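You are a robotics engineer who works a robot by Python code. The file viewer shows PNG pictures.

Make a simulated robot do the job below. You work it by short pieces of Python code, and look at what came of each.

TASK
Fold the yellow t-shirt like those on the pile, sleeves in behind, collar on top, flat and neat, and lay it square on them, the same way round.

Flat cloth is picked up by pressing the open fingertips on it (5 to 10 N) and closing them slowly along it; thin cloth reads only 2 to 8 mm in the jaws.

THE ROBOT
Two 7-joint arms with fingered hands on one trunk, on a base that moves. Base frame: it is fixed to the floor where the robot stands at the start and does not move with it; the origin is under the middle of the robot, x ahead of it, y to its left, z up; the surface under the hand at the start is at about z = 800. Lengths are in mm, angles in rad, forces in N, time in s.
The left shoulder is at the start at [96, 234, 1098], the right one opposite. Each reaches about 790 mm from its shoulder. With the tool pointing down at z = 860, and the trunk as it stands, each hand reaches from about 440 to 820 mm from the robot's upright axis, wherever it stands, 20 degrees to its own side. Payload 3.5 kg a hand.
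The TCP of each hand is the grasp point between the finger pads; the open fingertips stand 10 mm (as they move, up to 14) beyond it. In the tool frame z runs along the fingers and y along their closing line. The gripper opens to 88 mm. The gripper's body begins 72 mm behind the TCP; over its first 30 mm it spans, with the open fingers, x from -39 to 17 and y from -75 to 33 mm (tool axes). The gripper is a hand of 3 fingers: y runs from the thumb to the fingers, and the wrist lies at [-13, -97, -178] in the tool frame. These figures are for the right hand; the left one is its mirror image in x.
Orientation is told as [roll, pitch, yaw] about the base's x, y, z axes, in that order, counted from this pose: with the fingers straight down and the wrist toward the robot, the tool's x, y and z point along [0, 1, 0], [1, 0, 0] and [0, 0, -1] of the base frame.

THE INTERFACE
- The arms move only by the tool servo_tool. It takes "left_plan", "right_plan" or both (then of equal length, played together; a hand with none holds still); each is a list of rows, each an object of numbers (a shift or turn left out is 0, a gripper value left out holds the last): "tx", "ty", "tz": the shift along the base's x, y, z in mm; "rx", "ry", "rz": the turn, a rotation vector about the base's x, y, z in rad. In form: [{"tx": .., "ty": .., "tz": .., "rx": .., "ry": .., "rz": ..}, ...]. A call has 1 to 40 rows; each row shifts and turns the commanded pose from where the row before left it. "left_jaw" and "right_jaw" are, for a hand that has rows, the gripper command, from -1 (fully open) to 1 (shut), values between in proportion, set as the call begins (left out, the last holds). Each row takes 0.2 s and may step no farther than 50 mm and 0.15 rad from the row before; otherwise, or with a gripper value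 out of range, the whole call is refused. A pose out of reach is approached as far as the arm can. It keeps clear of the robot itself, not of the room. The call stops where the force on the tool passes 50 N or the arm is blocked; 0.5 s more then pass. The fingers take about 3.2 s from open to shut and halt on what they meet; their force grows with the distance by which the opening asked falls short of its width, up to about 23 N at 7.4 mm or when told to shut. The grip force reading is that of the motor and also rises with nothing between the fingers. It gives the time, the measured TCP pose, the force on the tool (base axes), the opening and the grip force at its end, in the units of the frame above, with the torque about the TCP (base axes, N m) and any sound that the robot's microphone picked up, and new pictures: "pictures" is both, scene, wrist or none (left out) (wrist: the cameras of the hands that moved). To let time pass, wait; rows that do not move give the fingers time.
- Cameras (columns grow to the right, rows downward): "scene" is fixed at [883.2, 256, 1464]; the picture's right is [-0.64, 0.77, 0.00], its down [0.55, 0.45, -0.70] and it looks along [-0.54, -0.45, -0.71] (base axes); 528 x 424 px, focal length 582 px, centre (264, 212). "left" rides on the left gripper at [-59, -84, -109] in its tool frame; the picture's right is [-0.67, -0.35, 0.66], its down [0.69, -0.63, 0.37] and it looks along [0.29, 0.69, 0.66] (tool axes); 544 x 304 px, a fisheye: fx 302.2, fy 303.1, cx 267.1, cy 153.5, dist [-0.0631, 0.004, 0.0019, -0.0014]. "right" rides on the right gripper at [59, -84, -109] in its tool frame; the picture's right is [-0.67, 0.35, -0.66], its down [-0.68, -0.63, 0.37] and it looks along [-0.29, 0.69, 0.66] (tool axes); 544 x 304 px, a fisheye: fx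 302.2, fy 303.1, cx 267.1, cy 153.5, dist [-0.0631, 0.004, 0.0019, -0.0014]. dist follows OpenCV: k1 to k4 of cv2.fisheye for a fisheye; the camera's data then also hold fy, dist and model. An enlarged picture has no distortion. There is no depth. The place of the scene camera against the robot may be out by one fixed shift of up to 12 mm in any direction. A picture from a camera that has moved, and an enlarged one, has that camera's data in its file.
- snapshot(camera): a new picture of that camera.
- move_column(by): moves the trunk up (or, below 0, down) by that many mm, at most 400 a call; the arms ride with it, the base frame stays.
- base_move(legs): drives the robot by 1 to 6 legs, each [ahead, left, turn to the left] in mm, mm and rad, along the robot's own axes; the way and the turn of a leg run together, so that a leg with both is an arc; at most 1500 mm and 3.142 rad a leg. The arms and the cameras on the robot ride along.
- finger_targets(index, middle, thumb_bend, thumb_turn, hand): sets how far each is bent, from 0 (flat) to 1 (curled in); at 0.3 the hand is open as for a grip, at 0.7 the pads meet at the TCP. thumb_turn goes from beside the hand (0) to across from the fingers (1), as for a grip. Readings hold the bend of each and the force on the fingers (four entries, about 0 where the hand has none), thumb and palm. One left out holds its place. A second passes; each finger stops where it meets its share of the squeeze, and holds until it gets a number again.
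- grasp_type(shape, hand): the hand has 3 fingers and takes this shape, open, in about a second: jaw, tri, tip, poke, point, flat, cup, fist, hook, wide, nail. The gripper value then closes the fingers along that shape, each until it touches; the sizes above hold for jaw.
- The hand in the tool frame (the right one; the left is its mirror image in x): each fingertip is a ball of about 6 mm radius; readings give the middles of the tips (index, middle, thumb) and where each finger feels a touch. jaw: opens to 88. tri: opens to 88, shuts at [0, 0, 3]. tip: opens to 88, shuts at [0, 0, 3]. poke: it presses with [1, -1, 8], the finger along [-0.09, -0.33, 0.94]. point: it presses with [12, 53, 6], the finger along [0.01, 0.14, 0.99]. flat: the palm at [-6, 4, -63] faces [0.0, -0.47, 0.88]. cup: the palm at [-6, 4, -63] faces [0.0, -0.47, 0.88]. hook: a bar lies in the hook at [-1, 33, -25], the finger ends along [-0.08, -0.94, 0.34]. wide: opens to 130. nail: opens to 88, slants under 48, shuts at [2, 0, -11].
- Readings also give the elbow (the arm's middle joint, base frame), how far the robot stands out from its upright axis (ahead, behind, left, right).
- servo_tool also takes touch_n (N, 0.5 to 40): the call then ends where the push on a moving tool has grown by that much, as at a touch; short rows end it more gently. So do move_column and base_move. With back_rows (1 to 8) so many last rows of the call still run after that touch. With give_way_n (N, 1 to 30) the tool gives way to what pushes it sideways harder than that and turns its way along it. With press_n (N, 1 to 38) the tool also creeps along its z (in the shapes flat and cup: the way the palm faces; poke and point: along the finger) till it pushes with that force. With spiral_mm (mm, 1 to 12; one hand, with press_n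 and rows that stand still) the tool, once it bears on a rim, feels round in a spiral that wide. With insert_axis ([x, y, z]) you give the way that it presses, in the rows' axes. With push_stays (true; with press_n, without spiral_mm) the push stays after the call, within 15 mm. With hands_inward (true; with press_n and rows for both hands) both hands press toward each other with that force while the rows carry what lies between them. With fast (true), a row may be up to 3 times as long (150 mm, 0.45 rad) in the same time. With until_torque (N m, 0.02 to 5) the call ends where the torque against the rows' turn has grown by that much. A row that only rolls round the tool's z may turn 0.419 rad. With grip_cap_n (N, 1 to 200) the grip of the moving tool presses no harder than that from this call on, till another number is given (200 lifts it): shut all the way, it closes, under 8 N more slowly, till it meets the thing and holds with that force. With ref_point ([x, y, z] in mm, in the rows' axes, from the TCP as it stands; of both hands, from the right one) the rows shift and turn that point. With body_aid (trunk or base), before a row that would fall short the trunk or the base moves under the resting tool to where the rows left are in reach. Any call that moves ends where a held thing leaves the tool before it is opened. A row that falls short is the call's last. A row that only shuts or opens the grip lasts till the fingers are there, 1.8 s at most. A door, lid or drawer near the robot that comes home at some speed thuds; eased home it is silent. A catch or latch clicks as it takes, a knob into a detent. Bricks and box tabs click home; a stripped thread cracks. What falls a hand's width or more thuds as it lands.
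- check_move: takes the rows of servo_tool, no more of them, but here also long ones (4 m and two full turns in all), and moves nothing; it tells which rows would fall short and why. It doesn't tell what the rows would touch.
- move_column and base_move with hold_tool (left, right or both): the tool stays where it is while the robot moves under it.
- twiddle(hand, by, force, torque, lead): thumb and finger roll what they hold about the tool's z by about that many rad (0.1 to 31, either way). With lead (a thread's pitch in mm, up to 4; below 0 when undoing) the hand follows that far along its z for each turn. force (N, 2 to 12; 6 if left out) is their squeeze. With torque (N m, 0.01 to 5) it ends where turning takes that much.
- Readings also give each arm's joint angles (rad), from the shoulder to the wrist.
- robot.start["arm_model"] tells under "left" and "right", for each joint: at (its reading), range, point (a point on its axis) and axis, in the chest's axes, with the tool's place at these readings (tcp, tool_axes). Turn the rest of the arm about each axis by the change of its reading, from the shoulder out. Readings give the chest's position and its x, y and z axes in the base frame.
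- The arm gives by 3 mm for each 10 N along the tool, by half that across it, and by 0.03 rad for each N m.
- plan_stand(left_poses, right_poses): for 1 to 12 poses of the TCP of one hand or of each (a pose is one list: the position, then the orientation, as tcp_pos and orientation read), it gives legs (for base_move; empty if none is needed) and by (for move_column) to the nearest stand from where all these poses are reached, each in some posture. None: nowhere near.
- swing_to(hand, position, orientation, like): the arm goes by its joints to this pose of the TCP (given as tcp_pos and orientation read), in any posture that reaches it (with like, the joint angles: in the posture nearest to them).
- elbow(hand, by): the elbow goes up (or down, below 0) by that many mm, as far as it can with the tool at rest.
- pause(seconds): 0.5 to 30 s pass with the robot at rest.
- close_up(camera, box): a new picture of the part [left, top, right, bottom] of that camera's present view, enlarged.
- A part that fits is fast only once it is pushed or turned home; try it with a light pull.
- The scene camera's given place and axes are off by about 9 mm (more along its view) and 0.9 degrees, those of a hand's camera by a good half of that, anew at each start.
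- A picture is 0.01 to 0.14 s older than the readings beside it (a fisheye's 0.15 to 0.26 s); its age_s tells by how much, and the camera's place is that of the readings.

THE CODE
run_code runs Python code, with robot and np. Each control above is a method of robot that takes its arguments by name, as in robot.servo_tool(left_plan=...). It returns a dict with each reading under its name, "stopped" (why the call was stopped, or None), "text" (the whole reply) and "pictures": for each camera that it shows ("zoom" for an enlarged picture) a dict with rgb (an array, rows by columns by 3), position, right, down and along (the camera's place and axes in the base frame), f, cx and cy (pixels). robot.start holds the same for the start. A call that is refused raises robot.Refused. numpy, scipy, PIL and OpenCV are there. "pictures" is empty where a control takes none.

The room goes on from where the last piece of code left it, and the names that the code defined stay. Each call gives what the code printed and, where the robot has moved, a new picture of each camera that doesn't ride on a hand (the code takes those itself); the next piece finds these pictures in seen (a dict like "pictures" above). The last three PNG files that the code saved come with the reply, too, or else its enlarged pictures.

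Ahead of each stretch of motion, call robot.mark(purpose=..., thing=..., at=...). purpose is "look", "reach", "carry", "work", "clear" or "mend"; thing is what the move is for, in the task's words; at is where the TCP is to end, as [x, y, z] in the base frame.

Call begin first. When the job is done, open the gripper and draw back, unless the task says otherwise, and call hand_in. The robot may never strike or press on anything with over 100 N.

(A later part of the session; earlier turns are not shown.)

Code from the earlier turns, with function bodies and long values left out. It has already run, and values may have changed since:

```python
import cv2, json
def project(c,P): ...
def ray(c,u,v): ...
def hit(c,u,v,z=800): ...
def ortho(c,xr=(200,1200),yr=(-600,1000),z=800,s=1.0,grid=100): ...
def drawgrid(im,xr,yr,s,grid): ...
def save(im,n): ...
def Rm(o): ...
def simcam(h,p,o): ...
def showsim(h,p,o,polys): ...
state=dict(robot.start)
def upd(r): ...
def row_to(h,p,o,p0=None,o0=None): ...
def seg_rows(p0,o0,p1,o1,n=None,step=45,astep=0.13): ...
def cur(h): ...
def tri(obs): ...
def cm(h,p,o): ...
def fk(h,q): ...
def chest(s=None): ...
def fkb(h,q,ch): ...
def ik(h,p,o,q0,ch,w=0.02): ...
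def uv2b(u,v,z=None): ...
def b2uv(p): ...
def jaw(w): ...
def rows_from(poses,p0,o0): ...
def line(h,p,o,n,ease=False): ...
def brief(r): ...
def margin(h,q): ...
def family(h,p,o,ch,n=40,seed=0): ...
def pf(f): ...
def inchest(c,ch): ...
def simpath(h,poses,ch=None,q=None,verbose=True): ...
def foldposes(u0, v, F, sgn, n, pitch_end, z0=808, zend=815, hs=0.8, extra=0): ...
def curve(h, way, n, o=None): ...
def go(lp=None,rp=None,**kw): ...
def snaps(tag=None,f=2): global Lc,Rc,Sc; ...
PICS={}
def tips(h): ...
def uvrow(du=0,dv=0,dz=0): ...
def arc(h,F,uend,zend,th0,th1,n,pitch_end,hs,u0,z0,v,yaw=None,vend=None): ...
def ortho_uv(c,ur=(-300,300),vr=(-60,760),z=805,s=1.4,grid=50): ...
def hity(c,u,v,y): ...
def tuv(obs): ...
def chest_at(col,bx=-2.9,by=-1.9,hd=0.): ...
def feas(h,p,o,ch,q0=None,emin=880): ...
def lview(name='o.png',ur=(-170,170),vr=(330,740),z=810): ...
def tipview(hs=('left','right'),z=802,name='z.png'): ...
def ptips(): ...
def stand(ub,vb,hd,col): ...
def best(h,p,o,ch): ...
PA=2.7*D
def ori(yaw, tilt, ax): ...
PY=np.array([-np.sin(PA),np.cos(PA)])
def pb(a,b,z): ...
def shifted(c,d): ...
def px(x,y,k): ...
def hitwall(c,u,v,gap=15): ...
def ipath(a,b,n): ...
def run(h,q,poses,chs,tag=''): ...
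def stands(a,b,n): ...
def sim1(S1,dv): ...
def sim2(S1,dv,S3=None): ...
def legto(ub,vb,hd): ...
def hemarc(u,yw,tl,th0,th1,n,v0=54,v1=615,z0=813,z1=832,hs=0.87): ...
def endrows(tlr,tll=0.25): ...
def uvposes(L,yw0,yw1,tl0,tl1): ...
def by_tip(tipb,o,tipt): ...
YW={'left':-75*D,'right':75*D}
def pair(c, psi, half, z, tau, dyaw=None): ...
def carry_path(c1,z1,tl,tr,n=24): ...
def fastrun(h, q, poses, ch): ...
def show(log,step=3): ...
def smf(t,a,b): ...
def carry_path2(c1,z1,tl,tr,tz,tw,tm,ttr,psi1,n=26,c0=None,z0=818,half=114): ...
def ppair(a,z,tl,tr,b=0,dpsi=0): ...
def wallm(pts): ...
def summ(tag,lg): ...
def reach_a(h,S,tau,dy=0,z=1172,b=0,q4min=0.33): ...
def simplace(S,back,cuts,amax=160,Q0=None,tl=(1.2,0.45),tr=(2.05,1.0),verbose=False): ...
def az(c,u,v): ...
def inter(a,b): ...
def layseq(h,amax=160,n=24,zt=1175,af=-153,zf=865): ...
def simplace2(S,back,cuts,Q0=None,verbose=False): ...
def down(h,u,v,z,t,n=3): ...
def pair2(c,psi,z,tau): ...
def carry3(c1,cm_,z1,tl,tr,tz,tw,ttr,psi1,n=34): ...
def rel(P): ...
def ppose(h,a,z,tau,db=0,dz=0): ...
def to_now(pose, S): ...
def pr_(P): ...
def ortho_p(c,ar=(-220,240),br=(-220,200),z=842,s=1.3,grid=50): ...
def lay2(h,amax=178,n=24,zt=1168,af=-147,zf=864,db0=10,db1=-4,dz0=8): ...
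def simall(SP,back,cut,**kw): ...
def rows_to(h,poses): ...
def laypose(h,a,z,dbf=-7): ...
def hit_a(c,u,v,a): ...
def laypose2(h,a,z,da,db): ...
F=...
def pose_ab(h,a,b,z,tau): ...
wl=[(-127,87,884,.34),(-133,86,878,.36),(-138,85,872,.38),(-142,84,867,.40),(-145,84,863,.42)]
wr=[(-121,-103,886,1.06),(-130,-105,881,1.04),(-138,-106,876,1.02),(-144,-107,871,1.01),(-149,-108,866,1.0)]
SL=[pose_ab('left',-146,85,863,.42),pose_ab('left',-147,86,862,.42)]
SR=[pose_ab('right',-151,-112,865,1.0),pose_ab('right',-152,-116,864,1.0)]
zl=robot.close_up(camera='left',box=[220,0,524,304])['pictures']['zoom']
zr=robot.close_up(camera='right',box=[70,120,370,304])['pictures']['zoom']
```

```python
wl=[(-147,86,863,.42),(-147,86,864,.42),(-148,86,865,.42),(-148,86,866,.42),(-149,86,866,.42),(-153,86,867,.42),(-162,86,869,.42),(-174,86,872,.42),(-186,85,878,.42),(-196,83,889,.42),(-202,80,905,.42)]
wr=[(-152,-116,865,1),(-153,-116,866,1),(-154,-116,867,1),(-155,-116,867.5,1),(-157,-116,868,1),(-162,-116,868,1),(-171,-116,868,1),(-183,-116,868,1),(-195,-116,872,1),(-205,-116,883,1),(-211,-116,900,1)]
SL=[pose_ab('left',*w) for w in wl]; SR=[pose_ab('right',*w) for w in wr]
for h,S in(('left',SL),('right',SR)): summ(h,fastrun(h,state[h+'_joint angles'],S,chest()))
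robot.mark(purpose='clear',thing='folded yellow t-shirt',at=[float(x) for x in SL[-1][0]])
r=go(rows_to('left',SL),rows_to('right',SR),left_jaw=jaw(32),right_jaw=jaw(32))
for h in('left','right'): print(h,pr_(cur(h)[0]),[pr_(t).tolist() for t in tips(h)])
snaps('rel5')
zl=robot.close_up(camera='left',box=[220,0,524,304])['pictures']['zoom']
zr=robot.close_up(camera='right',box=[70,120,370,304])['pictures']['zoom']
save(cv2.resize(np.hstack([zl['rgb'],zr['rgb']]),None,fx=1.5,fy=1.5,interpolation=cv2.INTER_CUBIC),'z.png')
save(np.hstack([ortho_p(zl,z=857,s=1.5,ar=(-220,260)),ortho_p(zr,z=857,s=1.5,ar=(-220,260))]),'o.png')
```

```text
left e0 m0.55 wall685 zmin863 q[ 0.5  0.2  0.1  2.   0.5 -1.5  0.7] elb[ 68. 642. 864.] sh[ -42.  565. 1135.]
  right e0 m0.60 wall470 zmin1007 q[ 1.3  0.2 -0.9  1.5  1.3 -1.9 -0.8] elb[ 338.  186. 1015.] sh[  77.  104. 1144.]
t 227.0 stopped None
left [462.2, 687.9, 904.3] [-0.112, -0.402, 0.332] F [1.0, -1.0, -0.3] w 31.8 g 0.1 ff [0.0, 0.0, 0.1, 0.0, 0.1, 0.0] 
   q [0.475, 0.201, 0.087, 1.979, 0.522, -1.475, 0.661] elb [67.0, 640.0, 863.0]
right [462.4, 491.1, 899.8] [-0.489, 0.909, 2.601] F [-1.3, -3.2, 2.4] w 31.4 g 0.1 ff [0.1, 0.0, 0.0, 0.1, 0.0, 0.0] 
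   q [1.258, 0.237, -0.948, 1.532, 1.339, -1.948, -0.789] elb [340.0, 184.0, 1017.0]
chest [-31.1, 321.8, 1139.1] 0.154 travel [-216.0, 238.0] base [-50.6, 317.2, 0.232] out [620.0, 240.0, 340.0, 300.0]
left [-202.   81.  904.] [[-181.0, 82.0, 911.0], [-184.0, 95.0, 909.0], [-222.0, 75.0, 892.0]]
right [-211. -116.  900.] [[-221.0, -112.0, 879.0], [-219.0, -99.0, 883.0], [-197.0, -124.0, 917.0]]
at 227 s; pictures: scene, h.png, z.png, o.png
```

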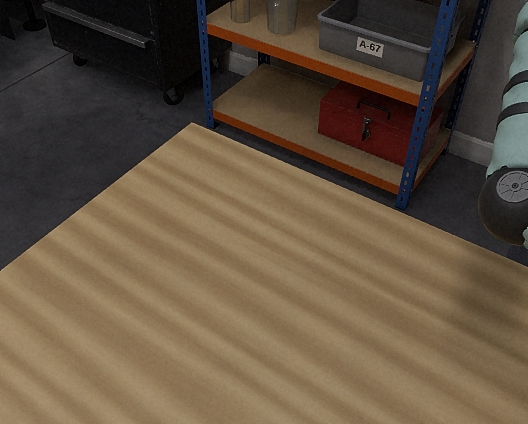

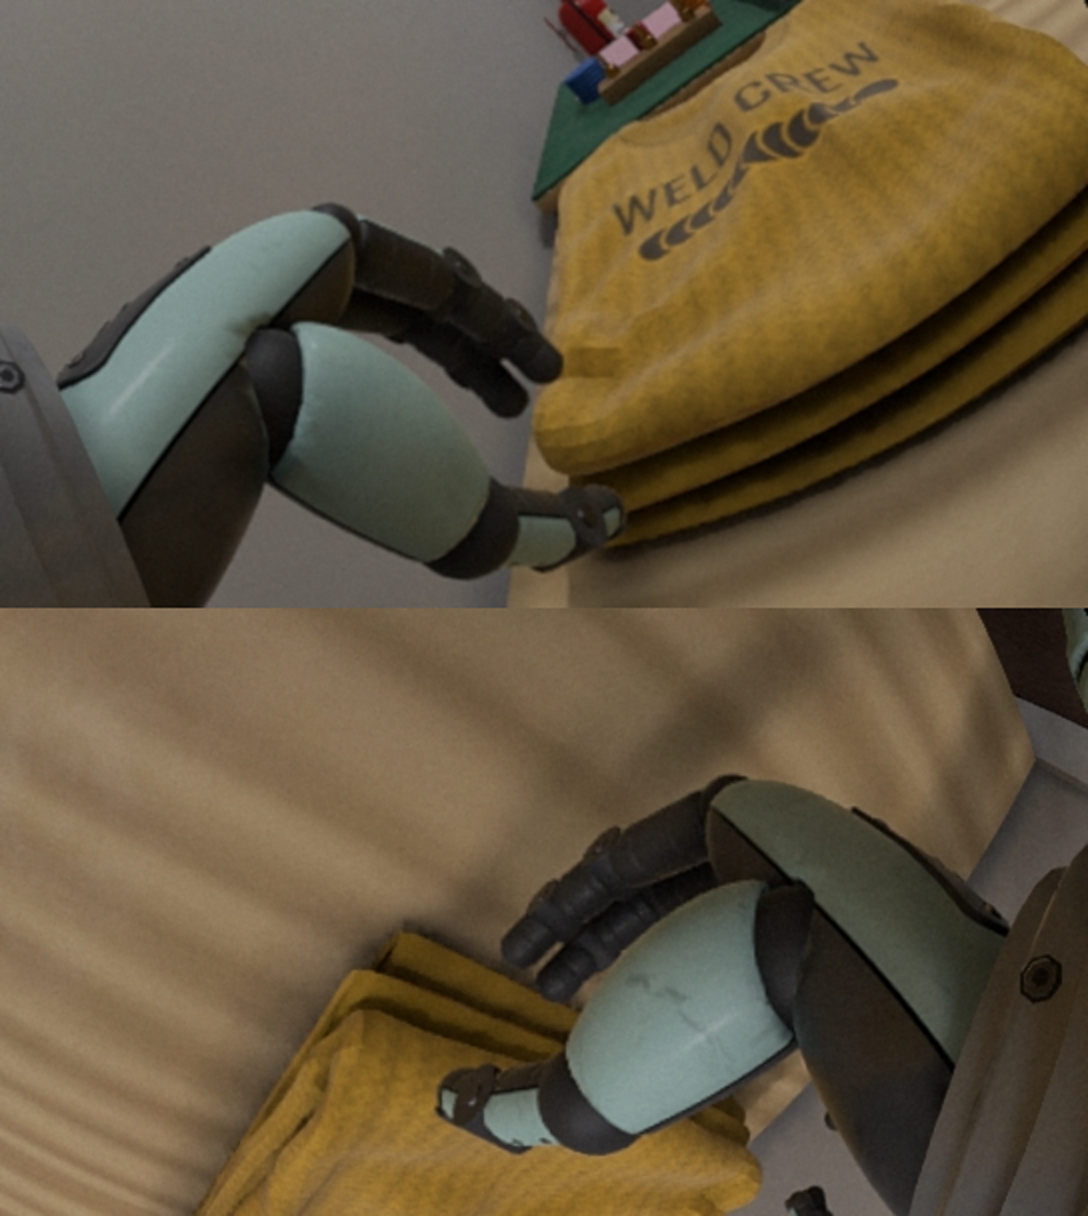

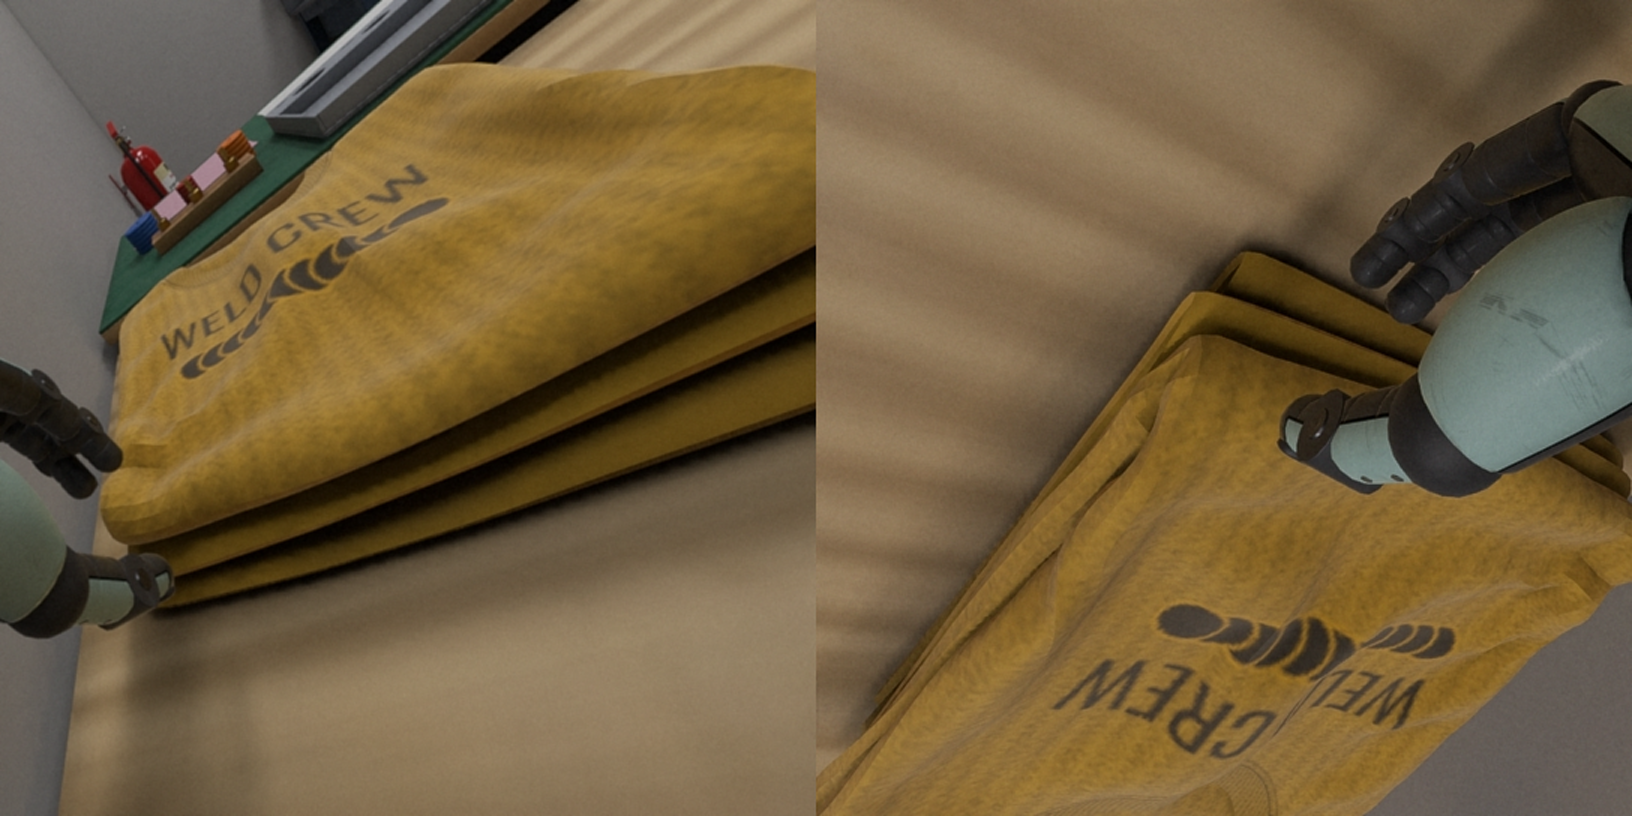

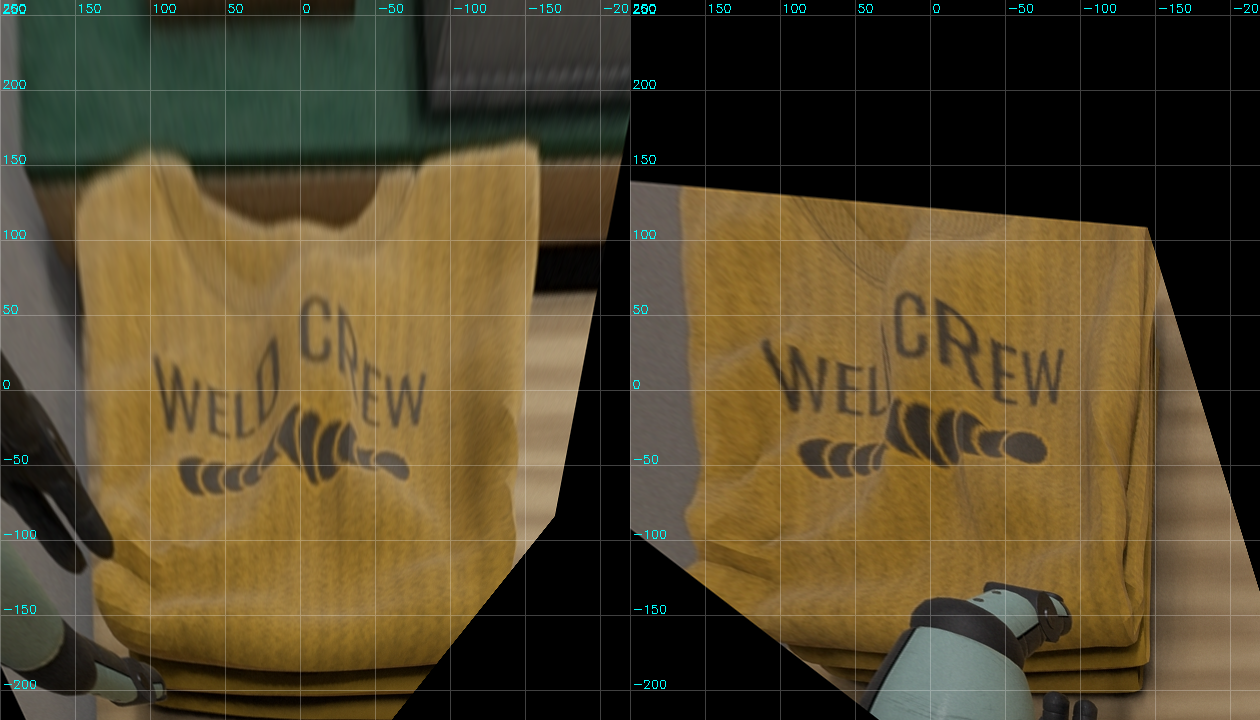

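```python
PL=pose_ab('left',-150,60,1060,0.1); PR=pose_ab('right',-160,-130,1060,1.15)
for h,P in(('left',PL),('right',PR)): summ(h,fastrun(h,state[h+'_joint angles'],ipath(cur(h),P,8),chest()))
robot.mark(purpose='clear',thing='folded yellow t-shirt',at=[float(x) for x in PL[0]])
r=go(curve('left',[pb(-205,75,980),PL[0]],9,PL[1]),curve('right',[pb(-220,-120,980),PR[0]],9,PR[1]),left_jaw=-1,right_jaw=-1)
snaps('top1')
for c in (Lc,Rc): print(project(c,np.array([pb(a,b,855) for a,b in((170,135),(170,-135),(-170,135),(-170,-135),(0,0))])).round().tolist())
save(np.hstack([ortho_p(Lc,z=857,s=1.8,ar=(-220,240)),ortho_p(Rc,z=857,s=1.8,ar=(-220,240))]),'o.png')
```

```text
left e0 m0.52 wall677 zmin873 q[ 1.2  0.1  0.3  1.6  0.8 -2.3  0.9] elb[ 232.  609. 1000.] sh[ -31.  565. 1143.]
  right e0 m0.65 wall467 zmin1027 q[ 1.5  0.3 -0.8  1.5  1.5 -2.1 -0.8] elb[ 366.  190. 1107.] sh[  78.  106. 1149.]
t 229.4 stopped None
left [515.6, 670.1, 1060.4] [-0.024, -0.098, 0.307] F [-0.3, 0.5, -0.2] w 81.4 g 0.0 ff [0.0, 0.0, 0.0, 0.1, 0.0, 0.0] 
   q [1.143, 0.222, 0.182, 1.625, 0.927, -2.372, 1.049] elb [226.0, 636.0, 1000.0]
right [514.4, 479.5, 1059.8] [-0.648, 1.03, 2.464] F [-0.1, -2.7, 1.7] w 85.8 g 0.0 ff [0.0, 0.0, 0.0, 0.0, 0.0, 0.0] 
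   q [1.531, 0.323, -0.798, 1.499, 1.559, -2.157, -0.777] elb [367.0, 189.0, 1107.0]
chest [-30.2, 321.8, 1138.4] 0.155 travel [-216.0, 238.0] base [-50.6, 317.2, 0.232] out [690.0, 240.0, 310.0, 300.0]
[[298.0, 107.0], [423.0, 19.0], [345.0, 308.0], [560.0, 190.0], [404.0, 135.0]]
[[242.0, 273.0], [113.0, 229.0], [376.0, 160.0], [233.0, 52.0], [237.0, 200.0]]
at 230 s; pictures: scene, h.png, o.png
```

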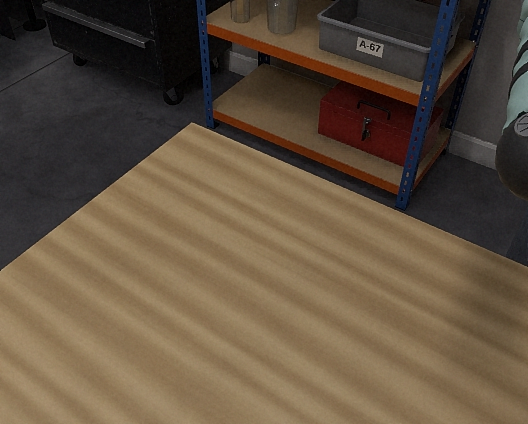

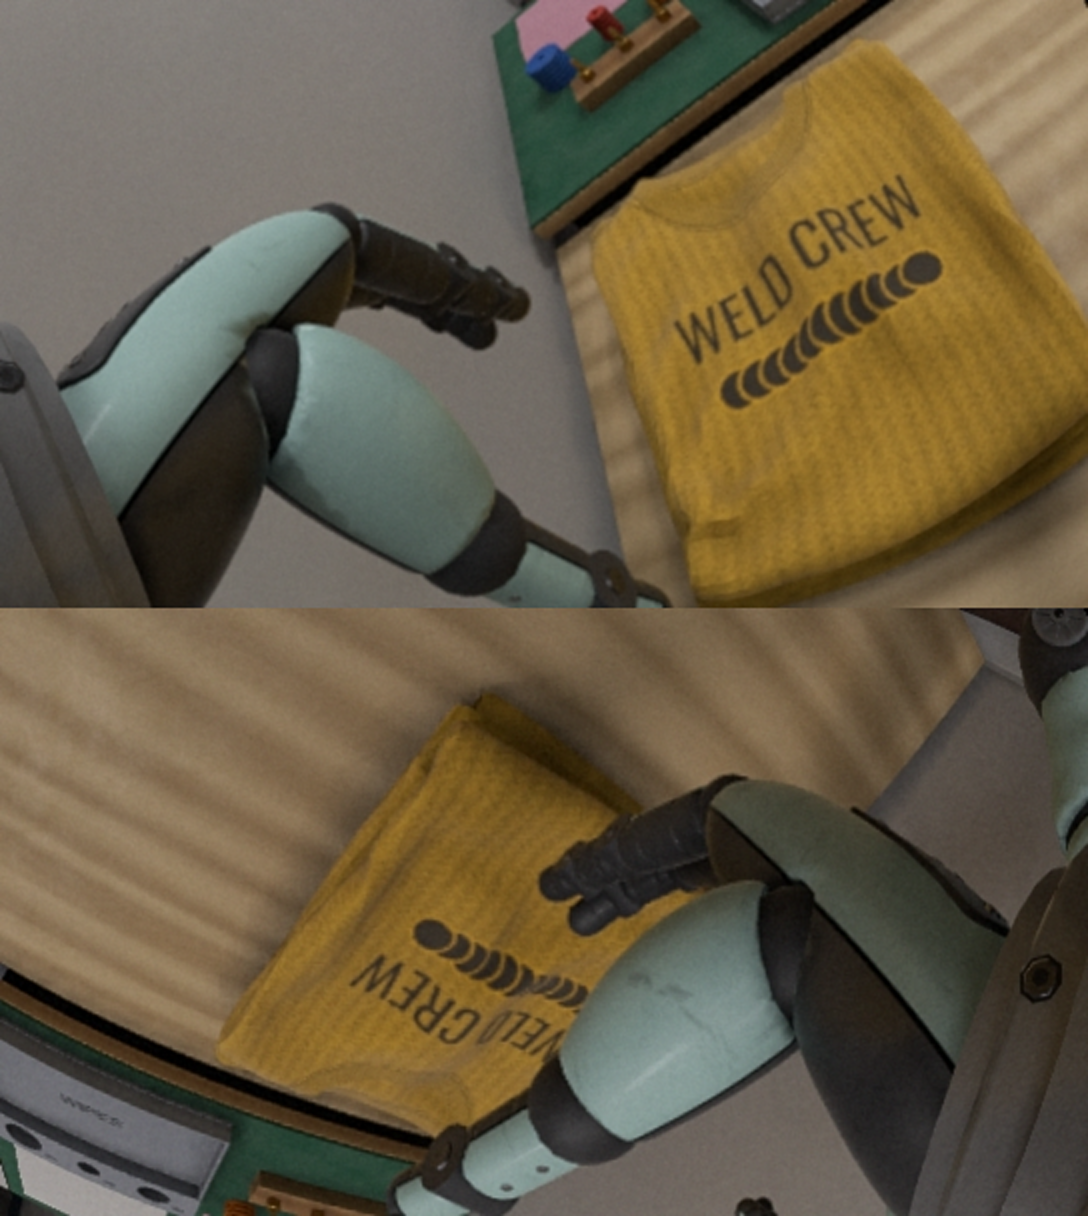

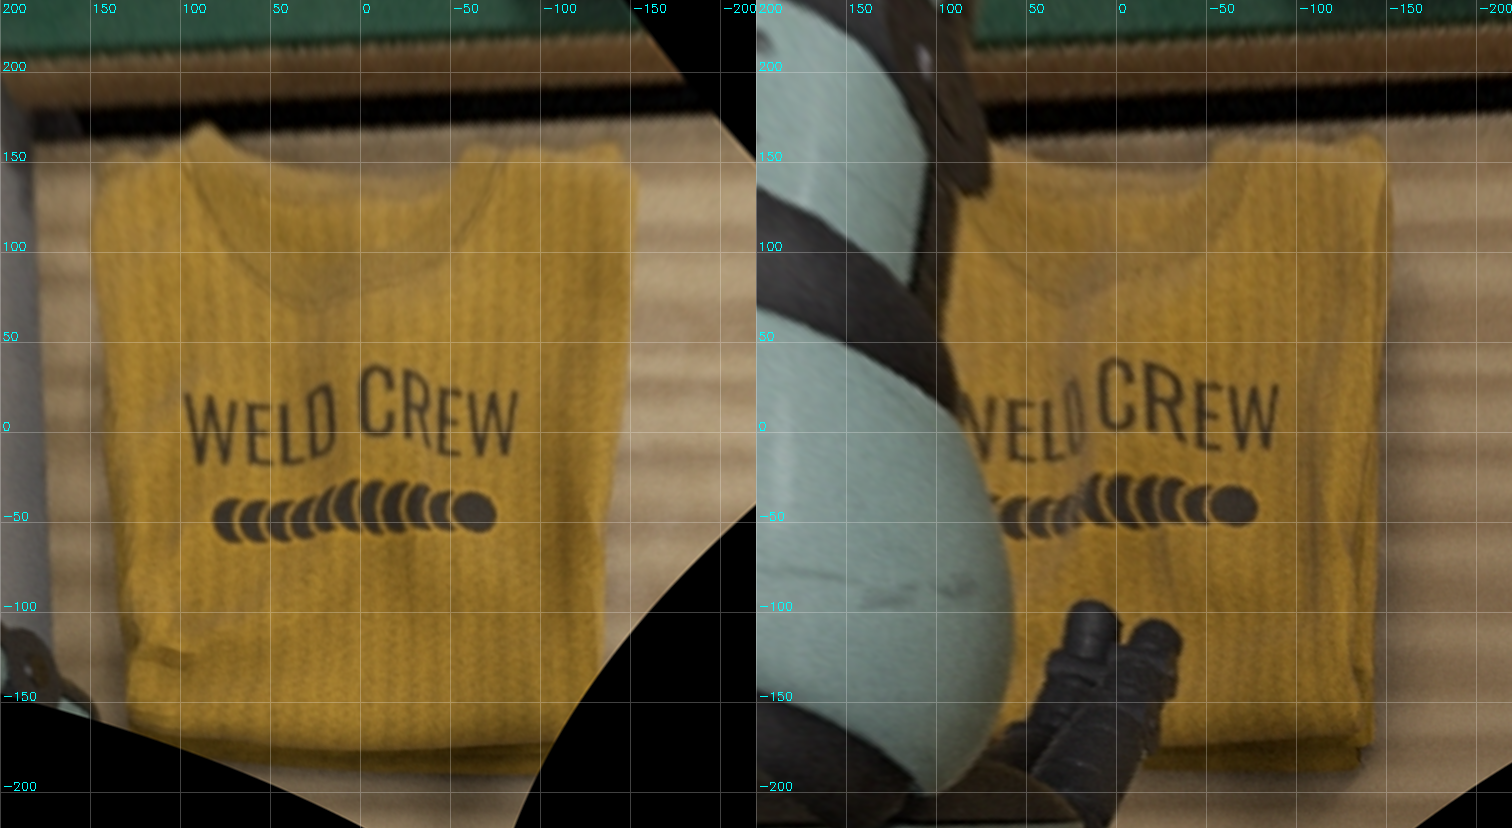

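```python
zl=robot.close_up(camera='left',box=[280,0,544,304])['pictures']['zoom']
zr=robot.close_up(camera='right',box=[90,40,350,300])['pictures']['zoom']
zl1=robot.close_up(camera='left',box=[285,5,465,185])['pictures']['zoom']
zl2=robot.close_up(camera='left',box=[320,150,474,304])['pictures']['zoom']
zr1=robot.close_up(camera='right',box=[100,140,260,300])['pictures']['zoom']
zr2=robot.close_up(camera='right',box=[140,30,300,190])['pictures']['zoom']
save(cv2.resize(np.hstack([zl['rgb'],zr['rgb']]),None,fx=1.6,fy=1.6,interpolation=cv2.INTER_CUBIC),'z.png')
save(cv2.resize(np.vstack([np.hstack([zl1['rgb'],zr1['rgb']]),np.hstack([zl2['rgb'],zr2['rgb']])]),None,fx=1.4,fy=1.4,interpolation=cv2.INTER_CUBIC),'z2.png')
print(pr_(zl['position']),pr_(zr['position']))
```

```text
[-227.  -19. 1162.] [-235. -214. 1159.]
at 233 s; pictures: z.png, z2.png
```

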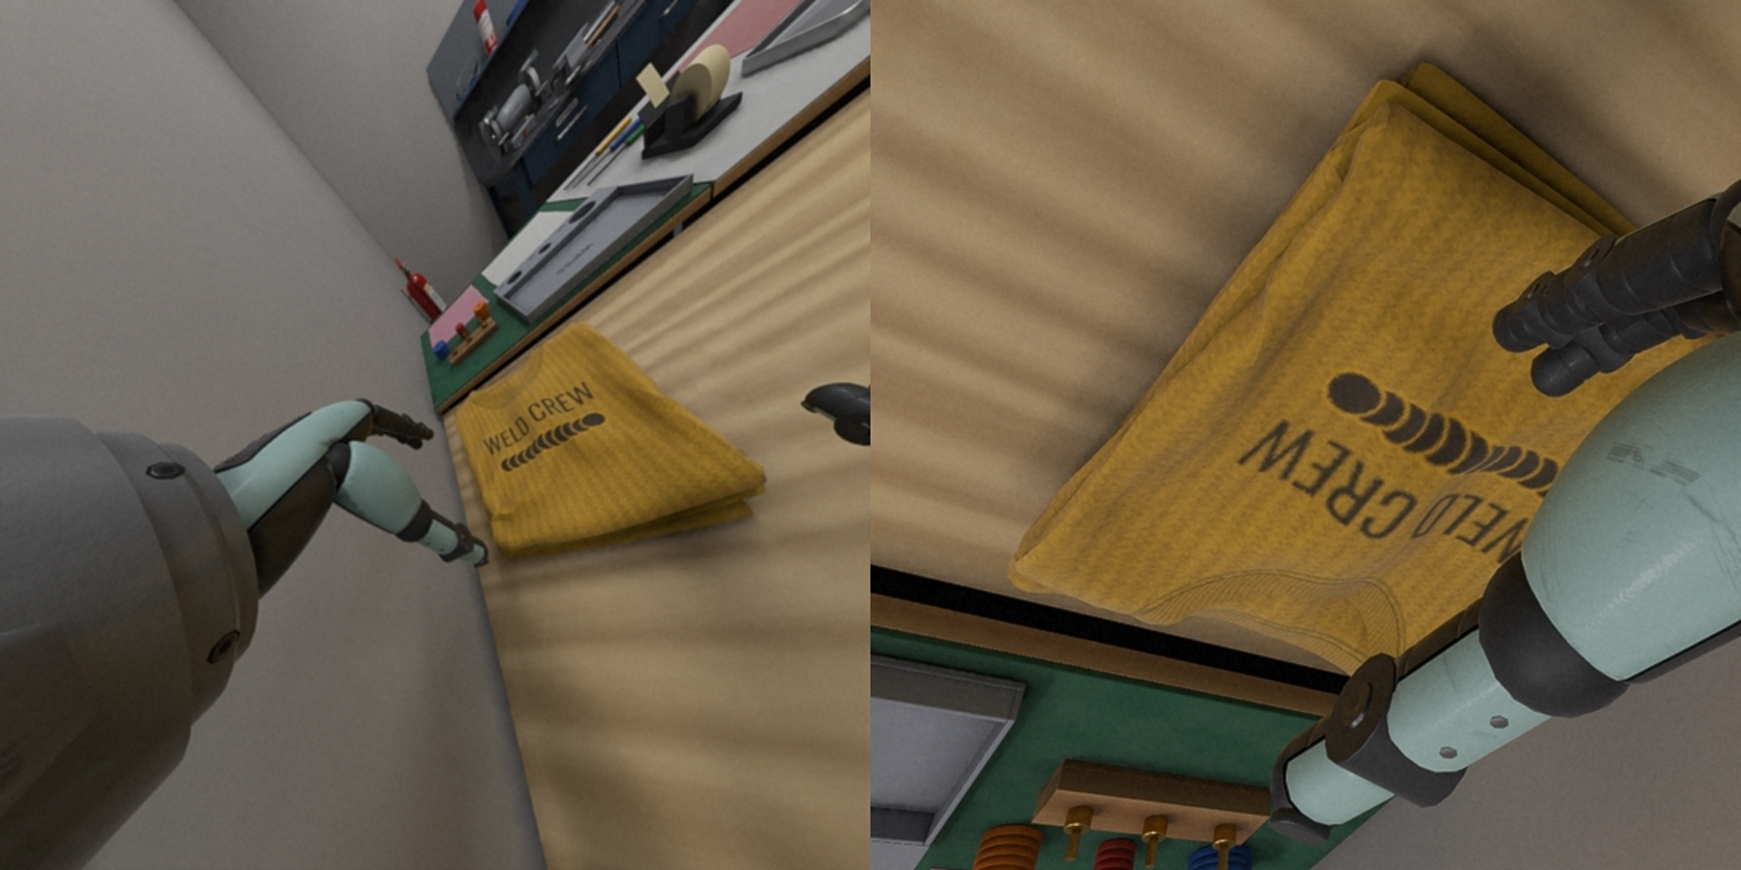

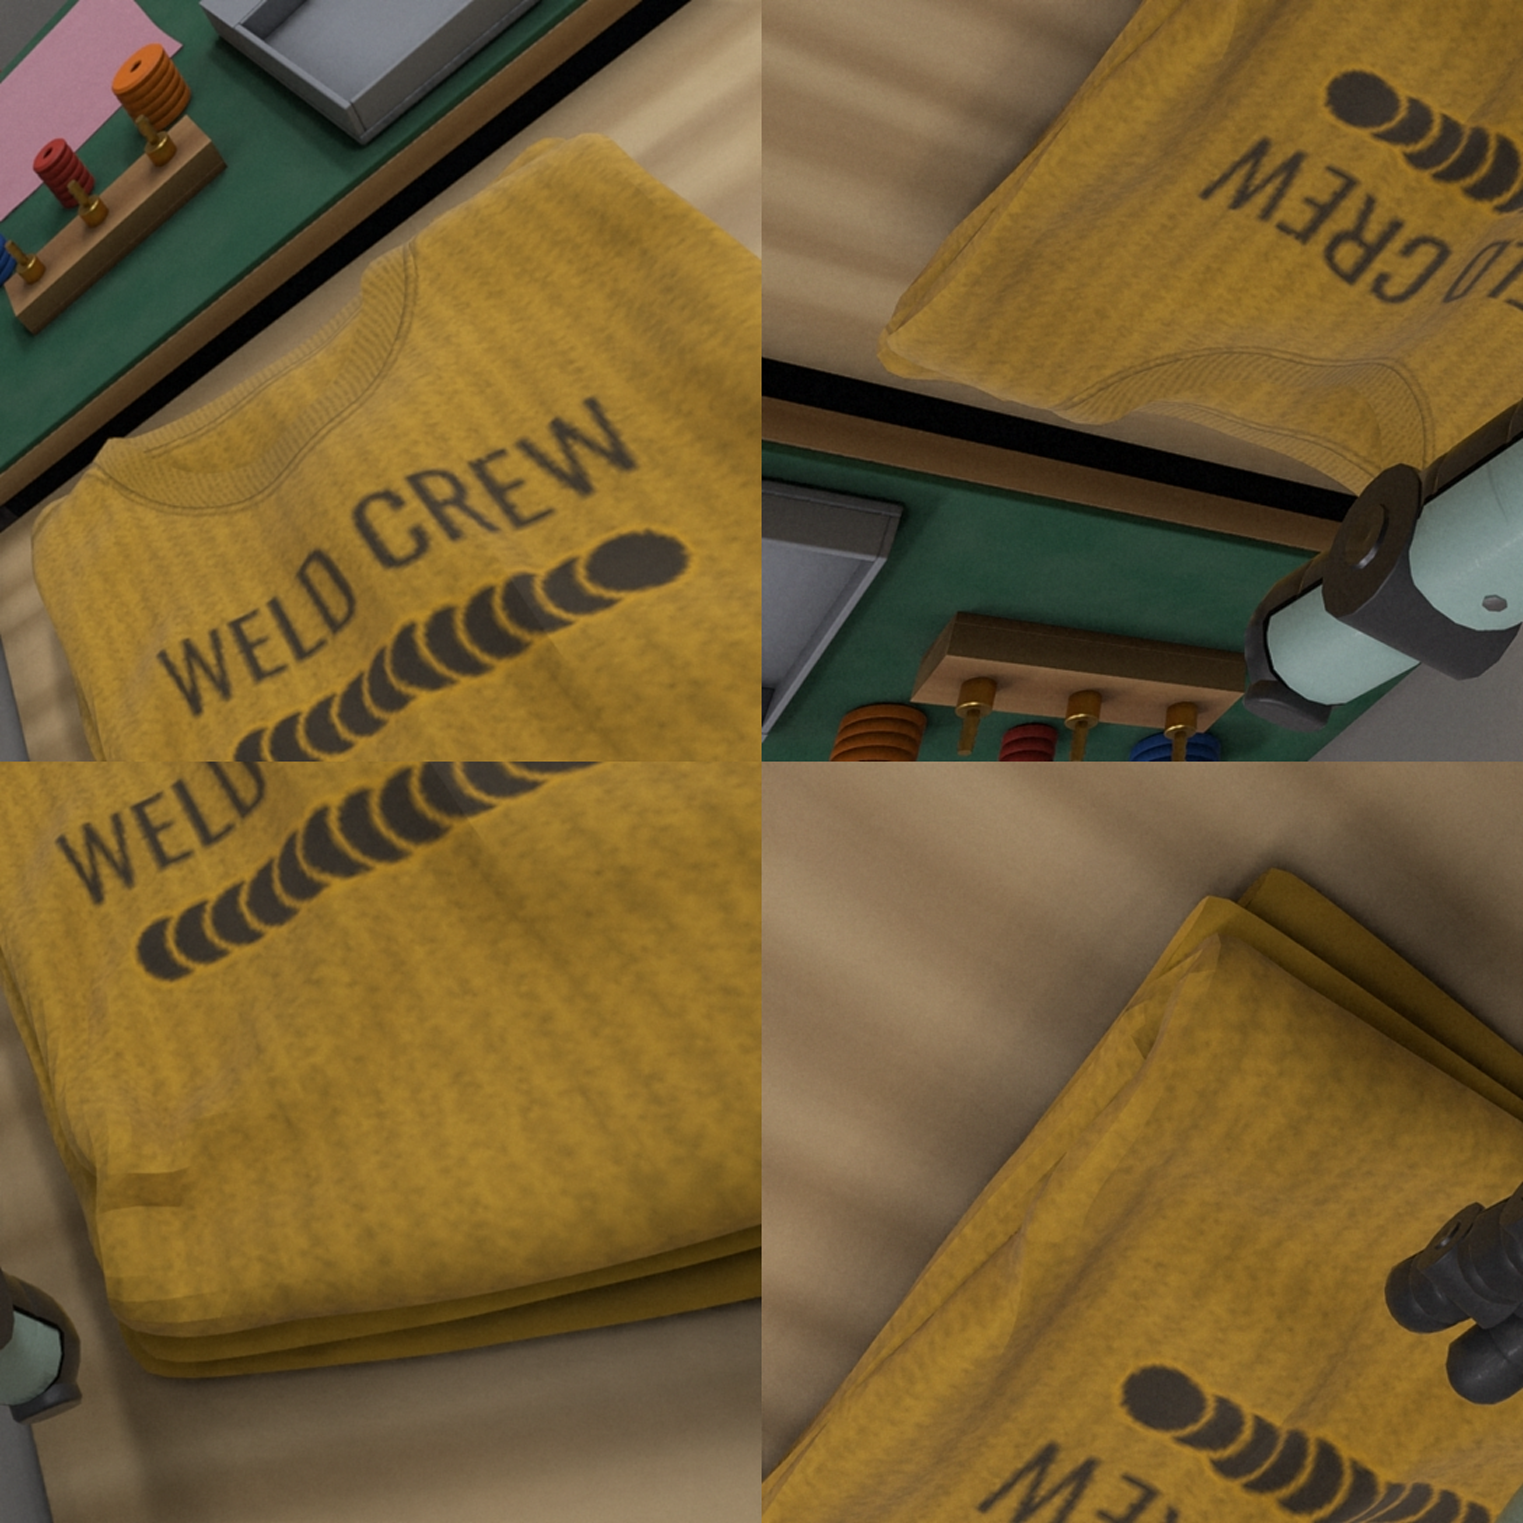

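```python
from scipy.ndimage import uniform_filter, gaussian_filter, median_filter
zl3=robot.close_up(camera='left',box=[380,60,544,224])['pictures']['zoom']
def orth(cs,z,da=0,ar=(-190,180),br=(-165,160),s=1.5):
    out=None
    for c in cs:
        im=ortho_p(c,ar=(ar[0]+da,ar[1]+da),br=br,z=z,s=s,grid=0).astype(np.float32).mean(2)[:int((ar[1]-ar[0])*s)]
        m=cv2.erode((im>0).astype(np.uint8),np.ones((5,5)))>0
        if out is None: out=np.where(m,im,np.nan)
        else: out=np.where(np.isnan(out)&m,im,out)
    return out
def hp(im):
    m=~np.isnan(im); x=np.where(m,np.log(np.nan_to_num(im)+5),0)
    g=lambda s: gaussian_filter(x,s)/(gaussian_filter(m.astype(float),s)+1e-6)
    return np.where(m,g(1.0)-g(6),0)
def ncc(a,b,w=27):
    return uniform_filter(a*b,w)/np.sqrt(uniform_filter(a*a,w)*uniform_filter(b*b,w)+1e-10)
Zs=np.arange(838,892,1.5); best=None
RR=[hp(orth([zr1,zr2,zr],z)) for z in Zs]
for da in (-8,-6,-4,-2,0,2):
    C=np.array([ncc(hp(orth([zl1,zl2,zl3],z,da)),R) for z,R in zip(Zs,RR)])
    sc=np.nanmean(C.max(0)[60:500,150:450]); print(da,round(sc,3))
    if best is None or sc>best[0]: best=(sc,da,C)
C=best[2]; Hm=Zs[gaussian_filter(np.nan_to_num(C),(0,4,4)).argmax(0)]; Q=np.nan_to_num(C).max(0)
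col=cv2.applyColorMap(np.clip((Hm-840)*255/50,0,255).astype(np.uint8),cv2.COLORMAP_JET)[...,::-1].copy(); col[Q<0.45]=0
save(np.hstack([drawgrid(col,(-190,180),(-165,160),1.5,50),ortho_p(zl,ar=(-190,180),br=(-165,160),z=860,s=1.5)]),'hm.png')
for a in range(150,-180,-30): print(a,[int(Hm[int((180-a)*1.5),int((160-b)*1.5)]) if Q[int((180-a)*1.5),int((160-b)*1.5)]>0.45 else None for b in range(120,-140,-20)])
```

```text
-8 0.488
-6 0.607
-4 0.665
-2 0.566
0 0.519
2 0.48
150 [None, None, None, 853, 853, 857, 860, 860, 862, 860, 862, 865, 865]
120 [None, None, None, 856, 854, 856, 859, 857, 859, 860, 860, 881, 866]
90 [None, 838, 856, 853, 853, None, None, 890, 863, 860, 856, 878, None]
60 [None, None, 857, 854, 853, 860, 869, 871, 866, 857, 854, 854, None]
30 [None, 838, 838, 854, 854, 842, 872, 871, 863, 853, 854, 856, None]
0 [None, None, 857, 854, 853, 874, 871, 869, None, 853, 853, 856, None]
-30 [None, None, 851, 853, 853, None, 868, 862, 859, 856, 853, 871, 869]
-60 [None, None, 838, 856, 857, 860, 862, 857, 860, 859, 854, None, 874]
-90 [None, None, None, 865, 862, None, None, None, 856, 856, 856, 856, 868]
-120 [None, None, None, 862, 881, None, None, 883, None, 853, 859, 862, 871]
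-150 [None, None, None, None, None, None, None, None, 856, 859, 860, 862, 862]
at 235 s; pictures: hm.png
```

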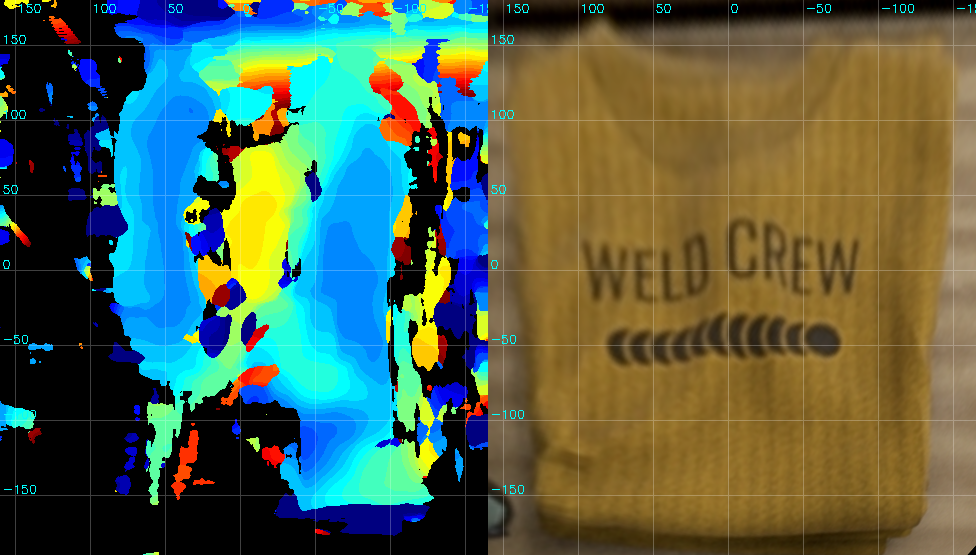

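```python
zl4=robot.close_up(camera='left',box=[484,160,544,220])['pictures']['zoom']
zl5=robot.close_up(camera='left',box=[424,130,544,250])['pictures']['zoom']
zr4=robot.close_up(camera='right',box=[200,25,280,105])['pictures']['zoom']
save(cv2.resize(np.hstack([zl5['rgb'],zr4['rgb']]),None,fx=1.6,fy=1.6,interpolation=cv2.INTER_CUBIC),'z.png')
# table plane by stereo, right of the pile
def tab(z,da):
    kw=dict(ar=(-150,200),br=(-300,-190),s=1.0)
    a=orth([zl],z,da,**kw); b=orth([zr],z,0,**kw); m=~np.isnan(a)&~np.isnan(b)
    return np.corrcoef(hp(a)[m],hp(b)[m])[0,1]
for da in(-8,-4,0): print(da,[(z,round(tab(z,da),2)) for z in range(760,830,10)])
# bench features seen by both
F=dict(blockR=((222,168),(958-762,612)),pinO=((160,150),(975-762,695)),pinR=((92,210),(1082-762,710)),pinB=((30,268),(1180-762,722)),tray=((362,142),(903-762,505)))
for k,(a,b) in F.items():
    P,e=tri([(zl1,a[0]/1.4,a[1]/1.4),(zr1,b[0]/1.4,b[1]/1.4)]); print(k,pr_(P),e)
```

```text
-8 [(760, np.float64(0.18)), (770, np.float64(0.16)), (780, np.float64(0.15)), (790, np.float64(0.15)), (800, np.float64(0.11)), (810, np.float64(0.06)), (820, np.float64(0.07))]
-4 [(760, np.float64(0.21)), (770, np.float64(0.19)), (780, np.float64(0.19)), (790, np.float64(0.21)), (800, np.float64(0.17)), (810, np.float64(0.15)), (820, np.float64(0.13))]
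0 [(760, np.float64(0.16)), (770, np.float64(0.15)), (780, np.float64(0.13)), (790, np.float64(0.15)), (800, np.float64(0.14)), (810, np.float64(0.13)), (820, np.float64(0.12))]
blockR [347. -40. 841.] [np.float64(1.5), np.float64(1.5)]
pinO [366. -17. 870.] [np.float64(1.6), np.float64(1.6)]
pinR [361.  36. 872.] [np.float64(1.5), np.float64(1.5)]
pinB [357.  90. 873.] [np.float64(1.9), np.float64(1.9)]
tray [ 262. -100.  846.] [np.float64(1.1), np.float64(1.1)]
at 237 s; pictures: z.png
```

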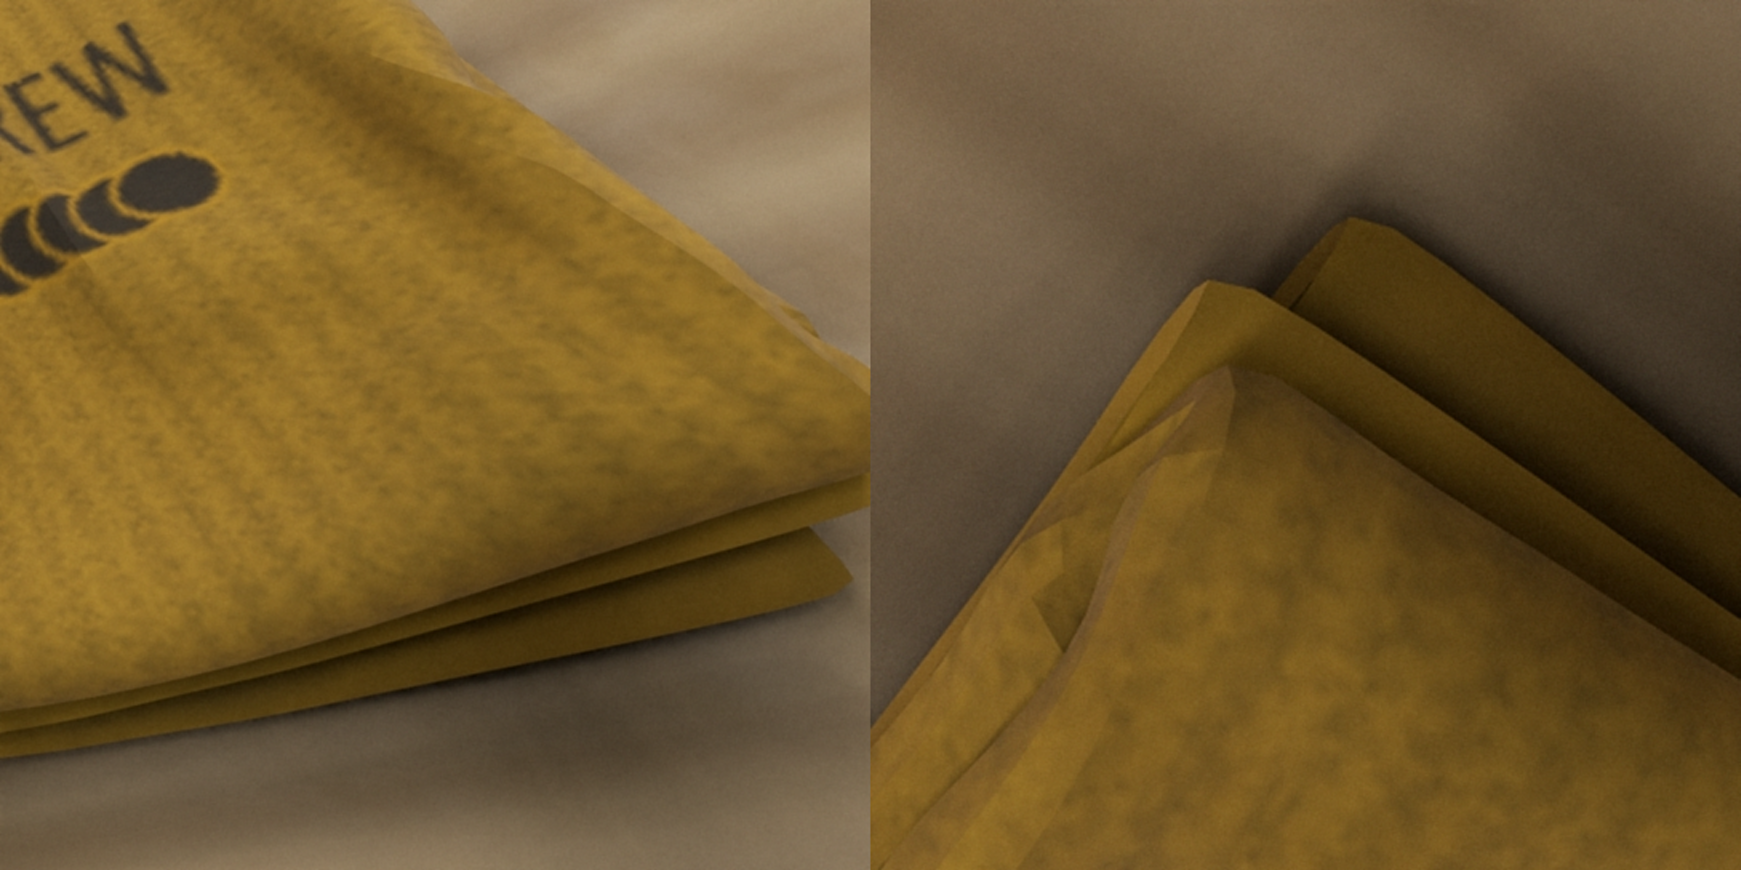

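```python
R4,R5,R6=PICS['lay4'][1],PICS['lay5'][1],PICS['rel5'][1]
top=[(R4,250,50),(R5,221.5,127),(R6,176,181),(zr4,338/1.6,281/1.6)]
low=[(R4,274,41),(R5,247.5,108.5),(R6,200,162),(zr4,480/1.6,219/1.6)]
mine=[(R6,178.5,202),(zr4,358/1.6,368/1.6)]
for n,o in(('top',top),('low',low),('mine',mine)):
    P,e=tri(o); print(n,'right cam only',pr_(P),e)
for n,a,b in(('top',(766,490),top[-1]),('low',(752,516),low[-1]),('mine',(765,472),mine[-1])):
    P,e=tri([(zl,a[0]/1.6,a[1]/1.6),b]); print(n,'stereo',pr_(P),e)
# letters by the right camera alone (rel5 and top1)
for n,a,b in(('W2',(147,0),None),): pass
kw=dict(ar=(200,520),br=(-400,200),z=865,s=1.3)
save(np.vstack([ortho_p(PICS['leg'][1],**kw),ortho_p(PICS['lay1'][1],**kw),ortho_p(Lc,**kw)]),'o.png')
```

```text
top right cam only [-166. -137.  832.] [np.float64(0.6), np.float64(1.2), np.float64(0.3), np.float64(1.9)]
low right cam only [-177. -122.  810.] [np.float64(0.1), np.float64(1.6), np.float64(0.7), np.float64(1.4)]
mine right cam only [-166. -135.  855.] [np.float64(0.7), np.float64(0.7)]
top stereo [-168. -134.  824.] [np.float64(2.5), np.float64(2.5)]
low stereo [-181. -118.  800.] [np.float64(3.7), np.float64(3.7)]
mine stereo [-164. -133.  852.] [np.float64(1.4), np.float64(1.4)]
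at 237 s; pictures: o.png
```

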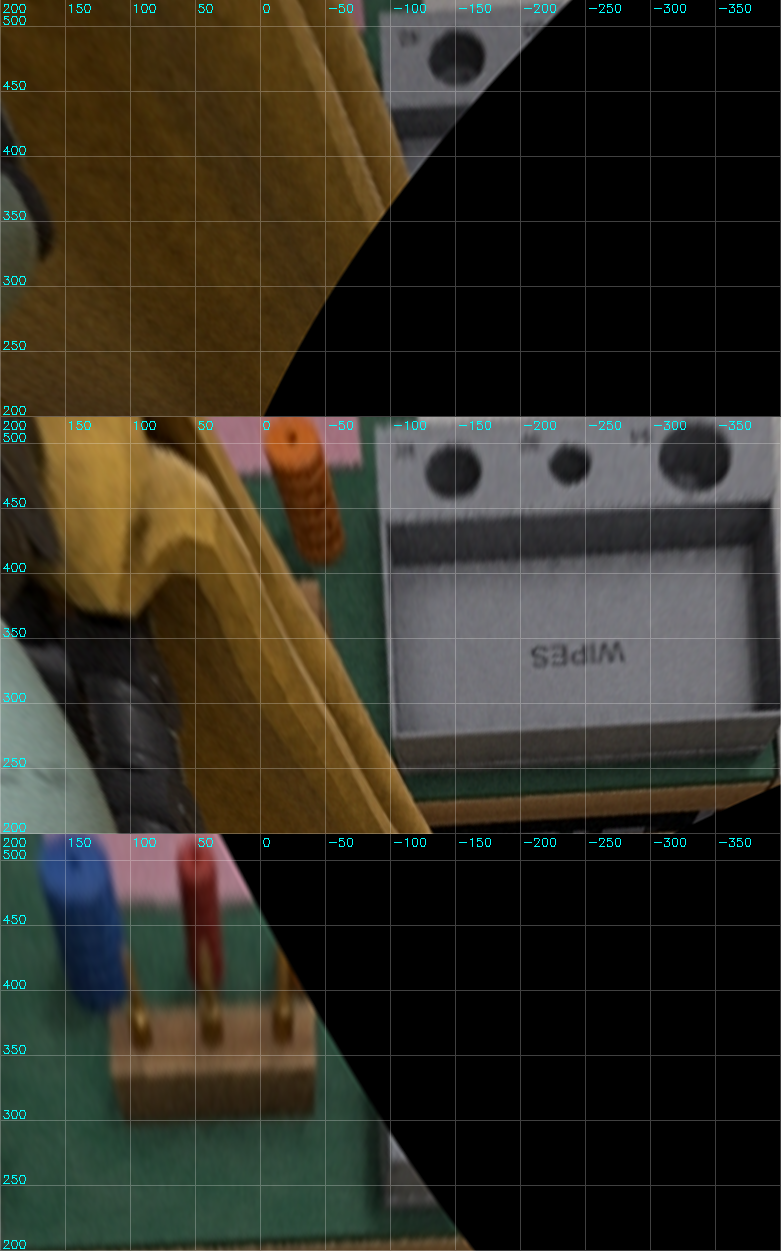

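```python
ims=[PICS[k][2]['rgb'] for k in('after1','stroke3','after2','above3')]
save(cv2.resize(np.vstack([np.hstack(ims[:2]),np.hstack(ims[2:])]),None,fx=1.6,fy=1.6,interpolation=cv2.INTER_CUBIC),'old.png')
```

```text
at 237 s; pictures: old.png
```

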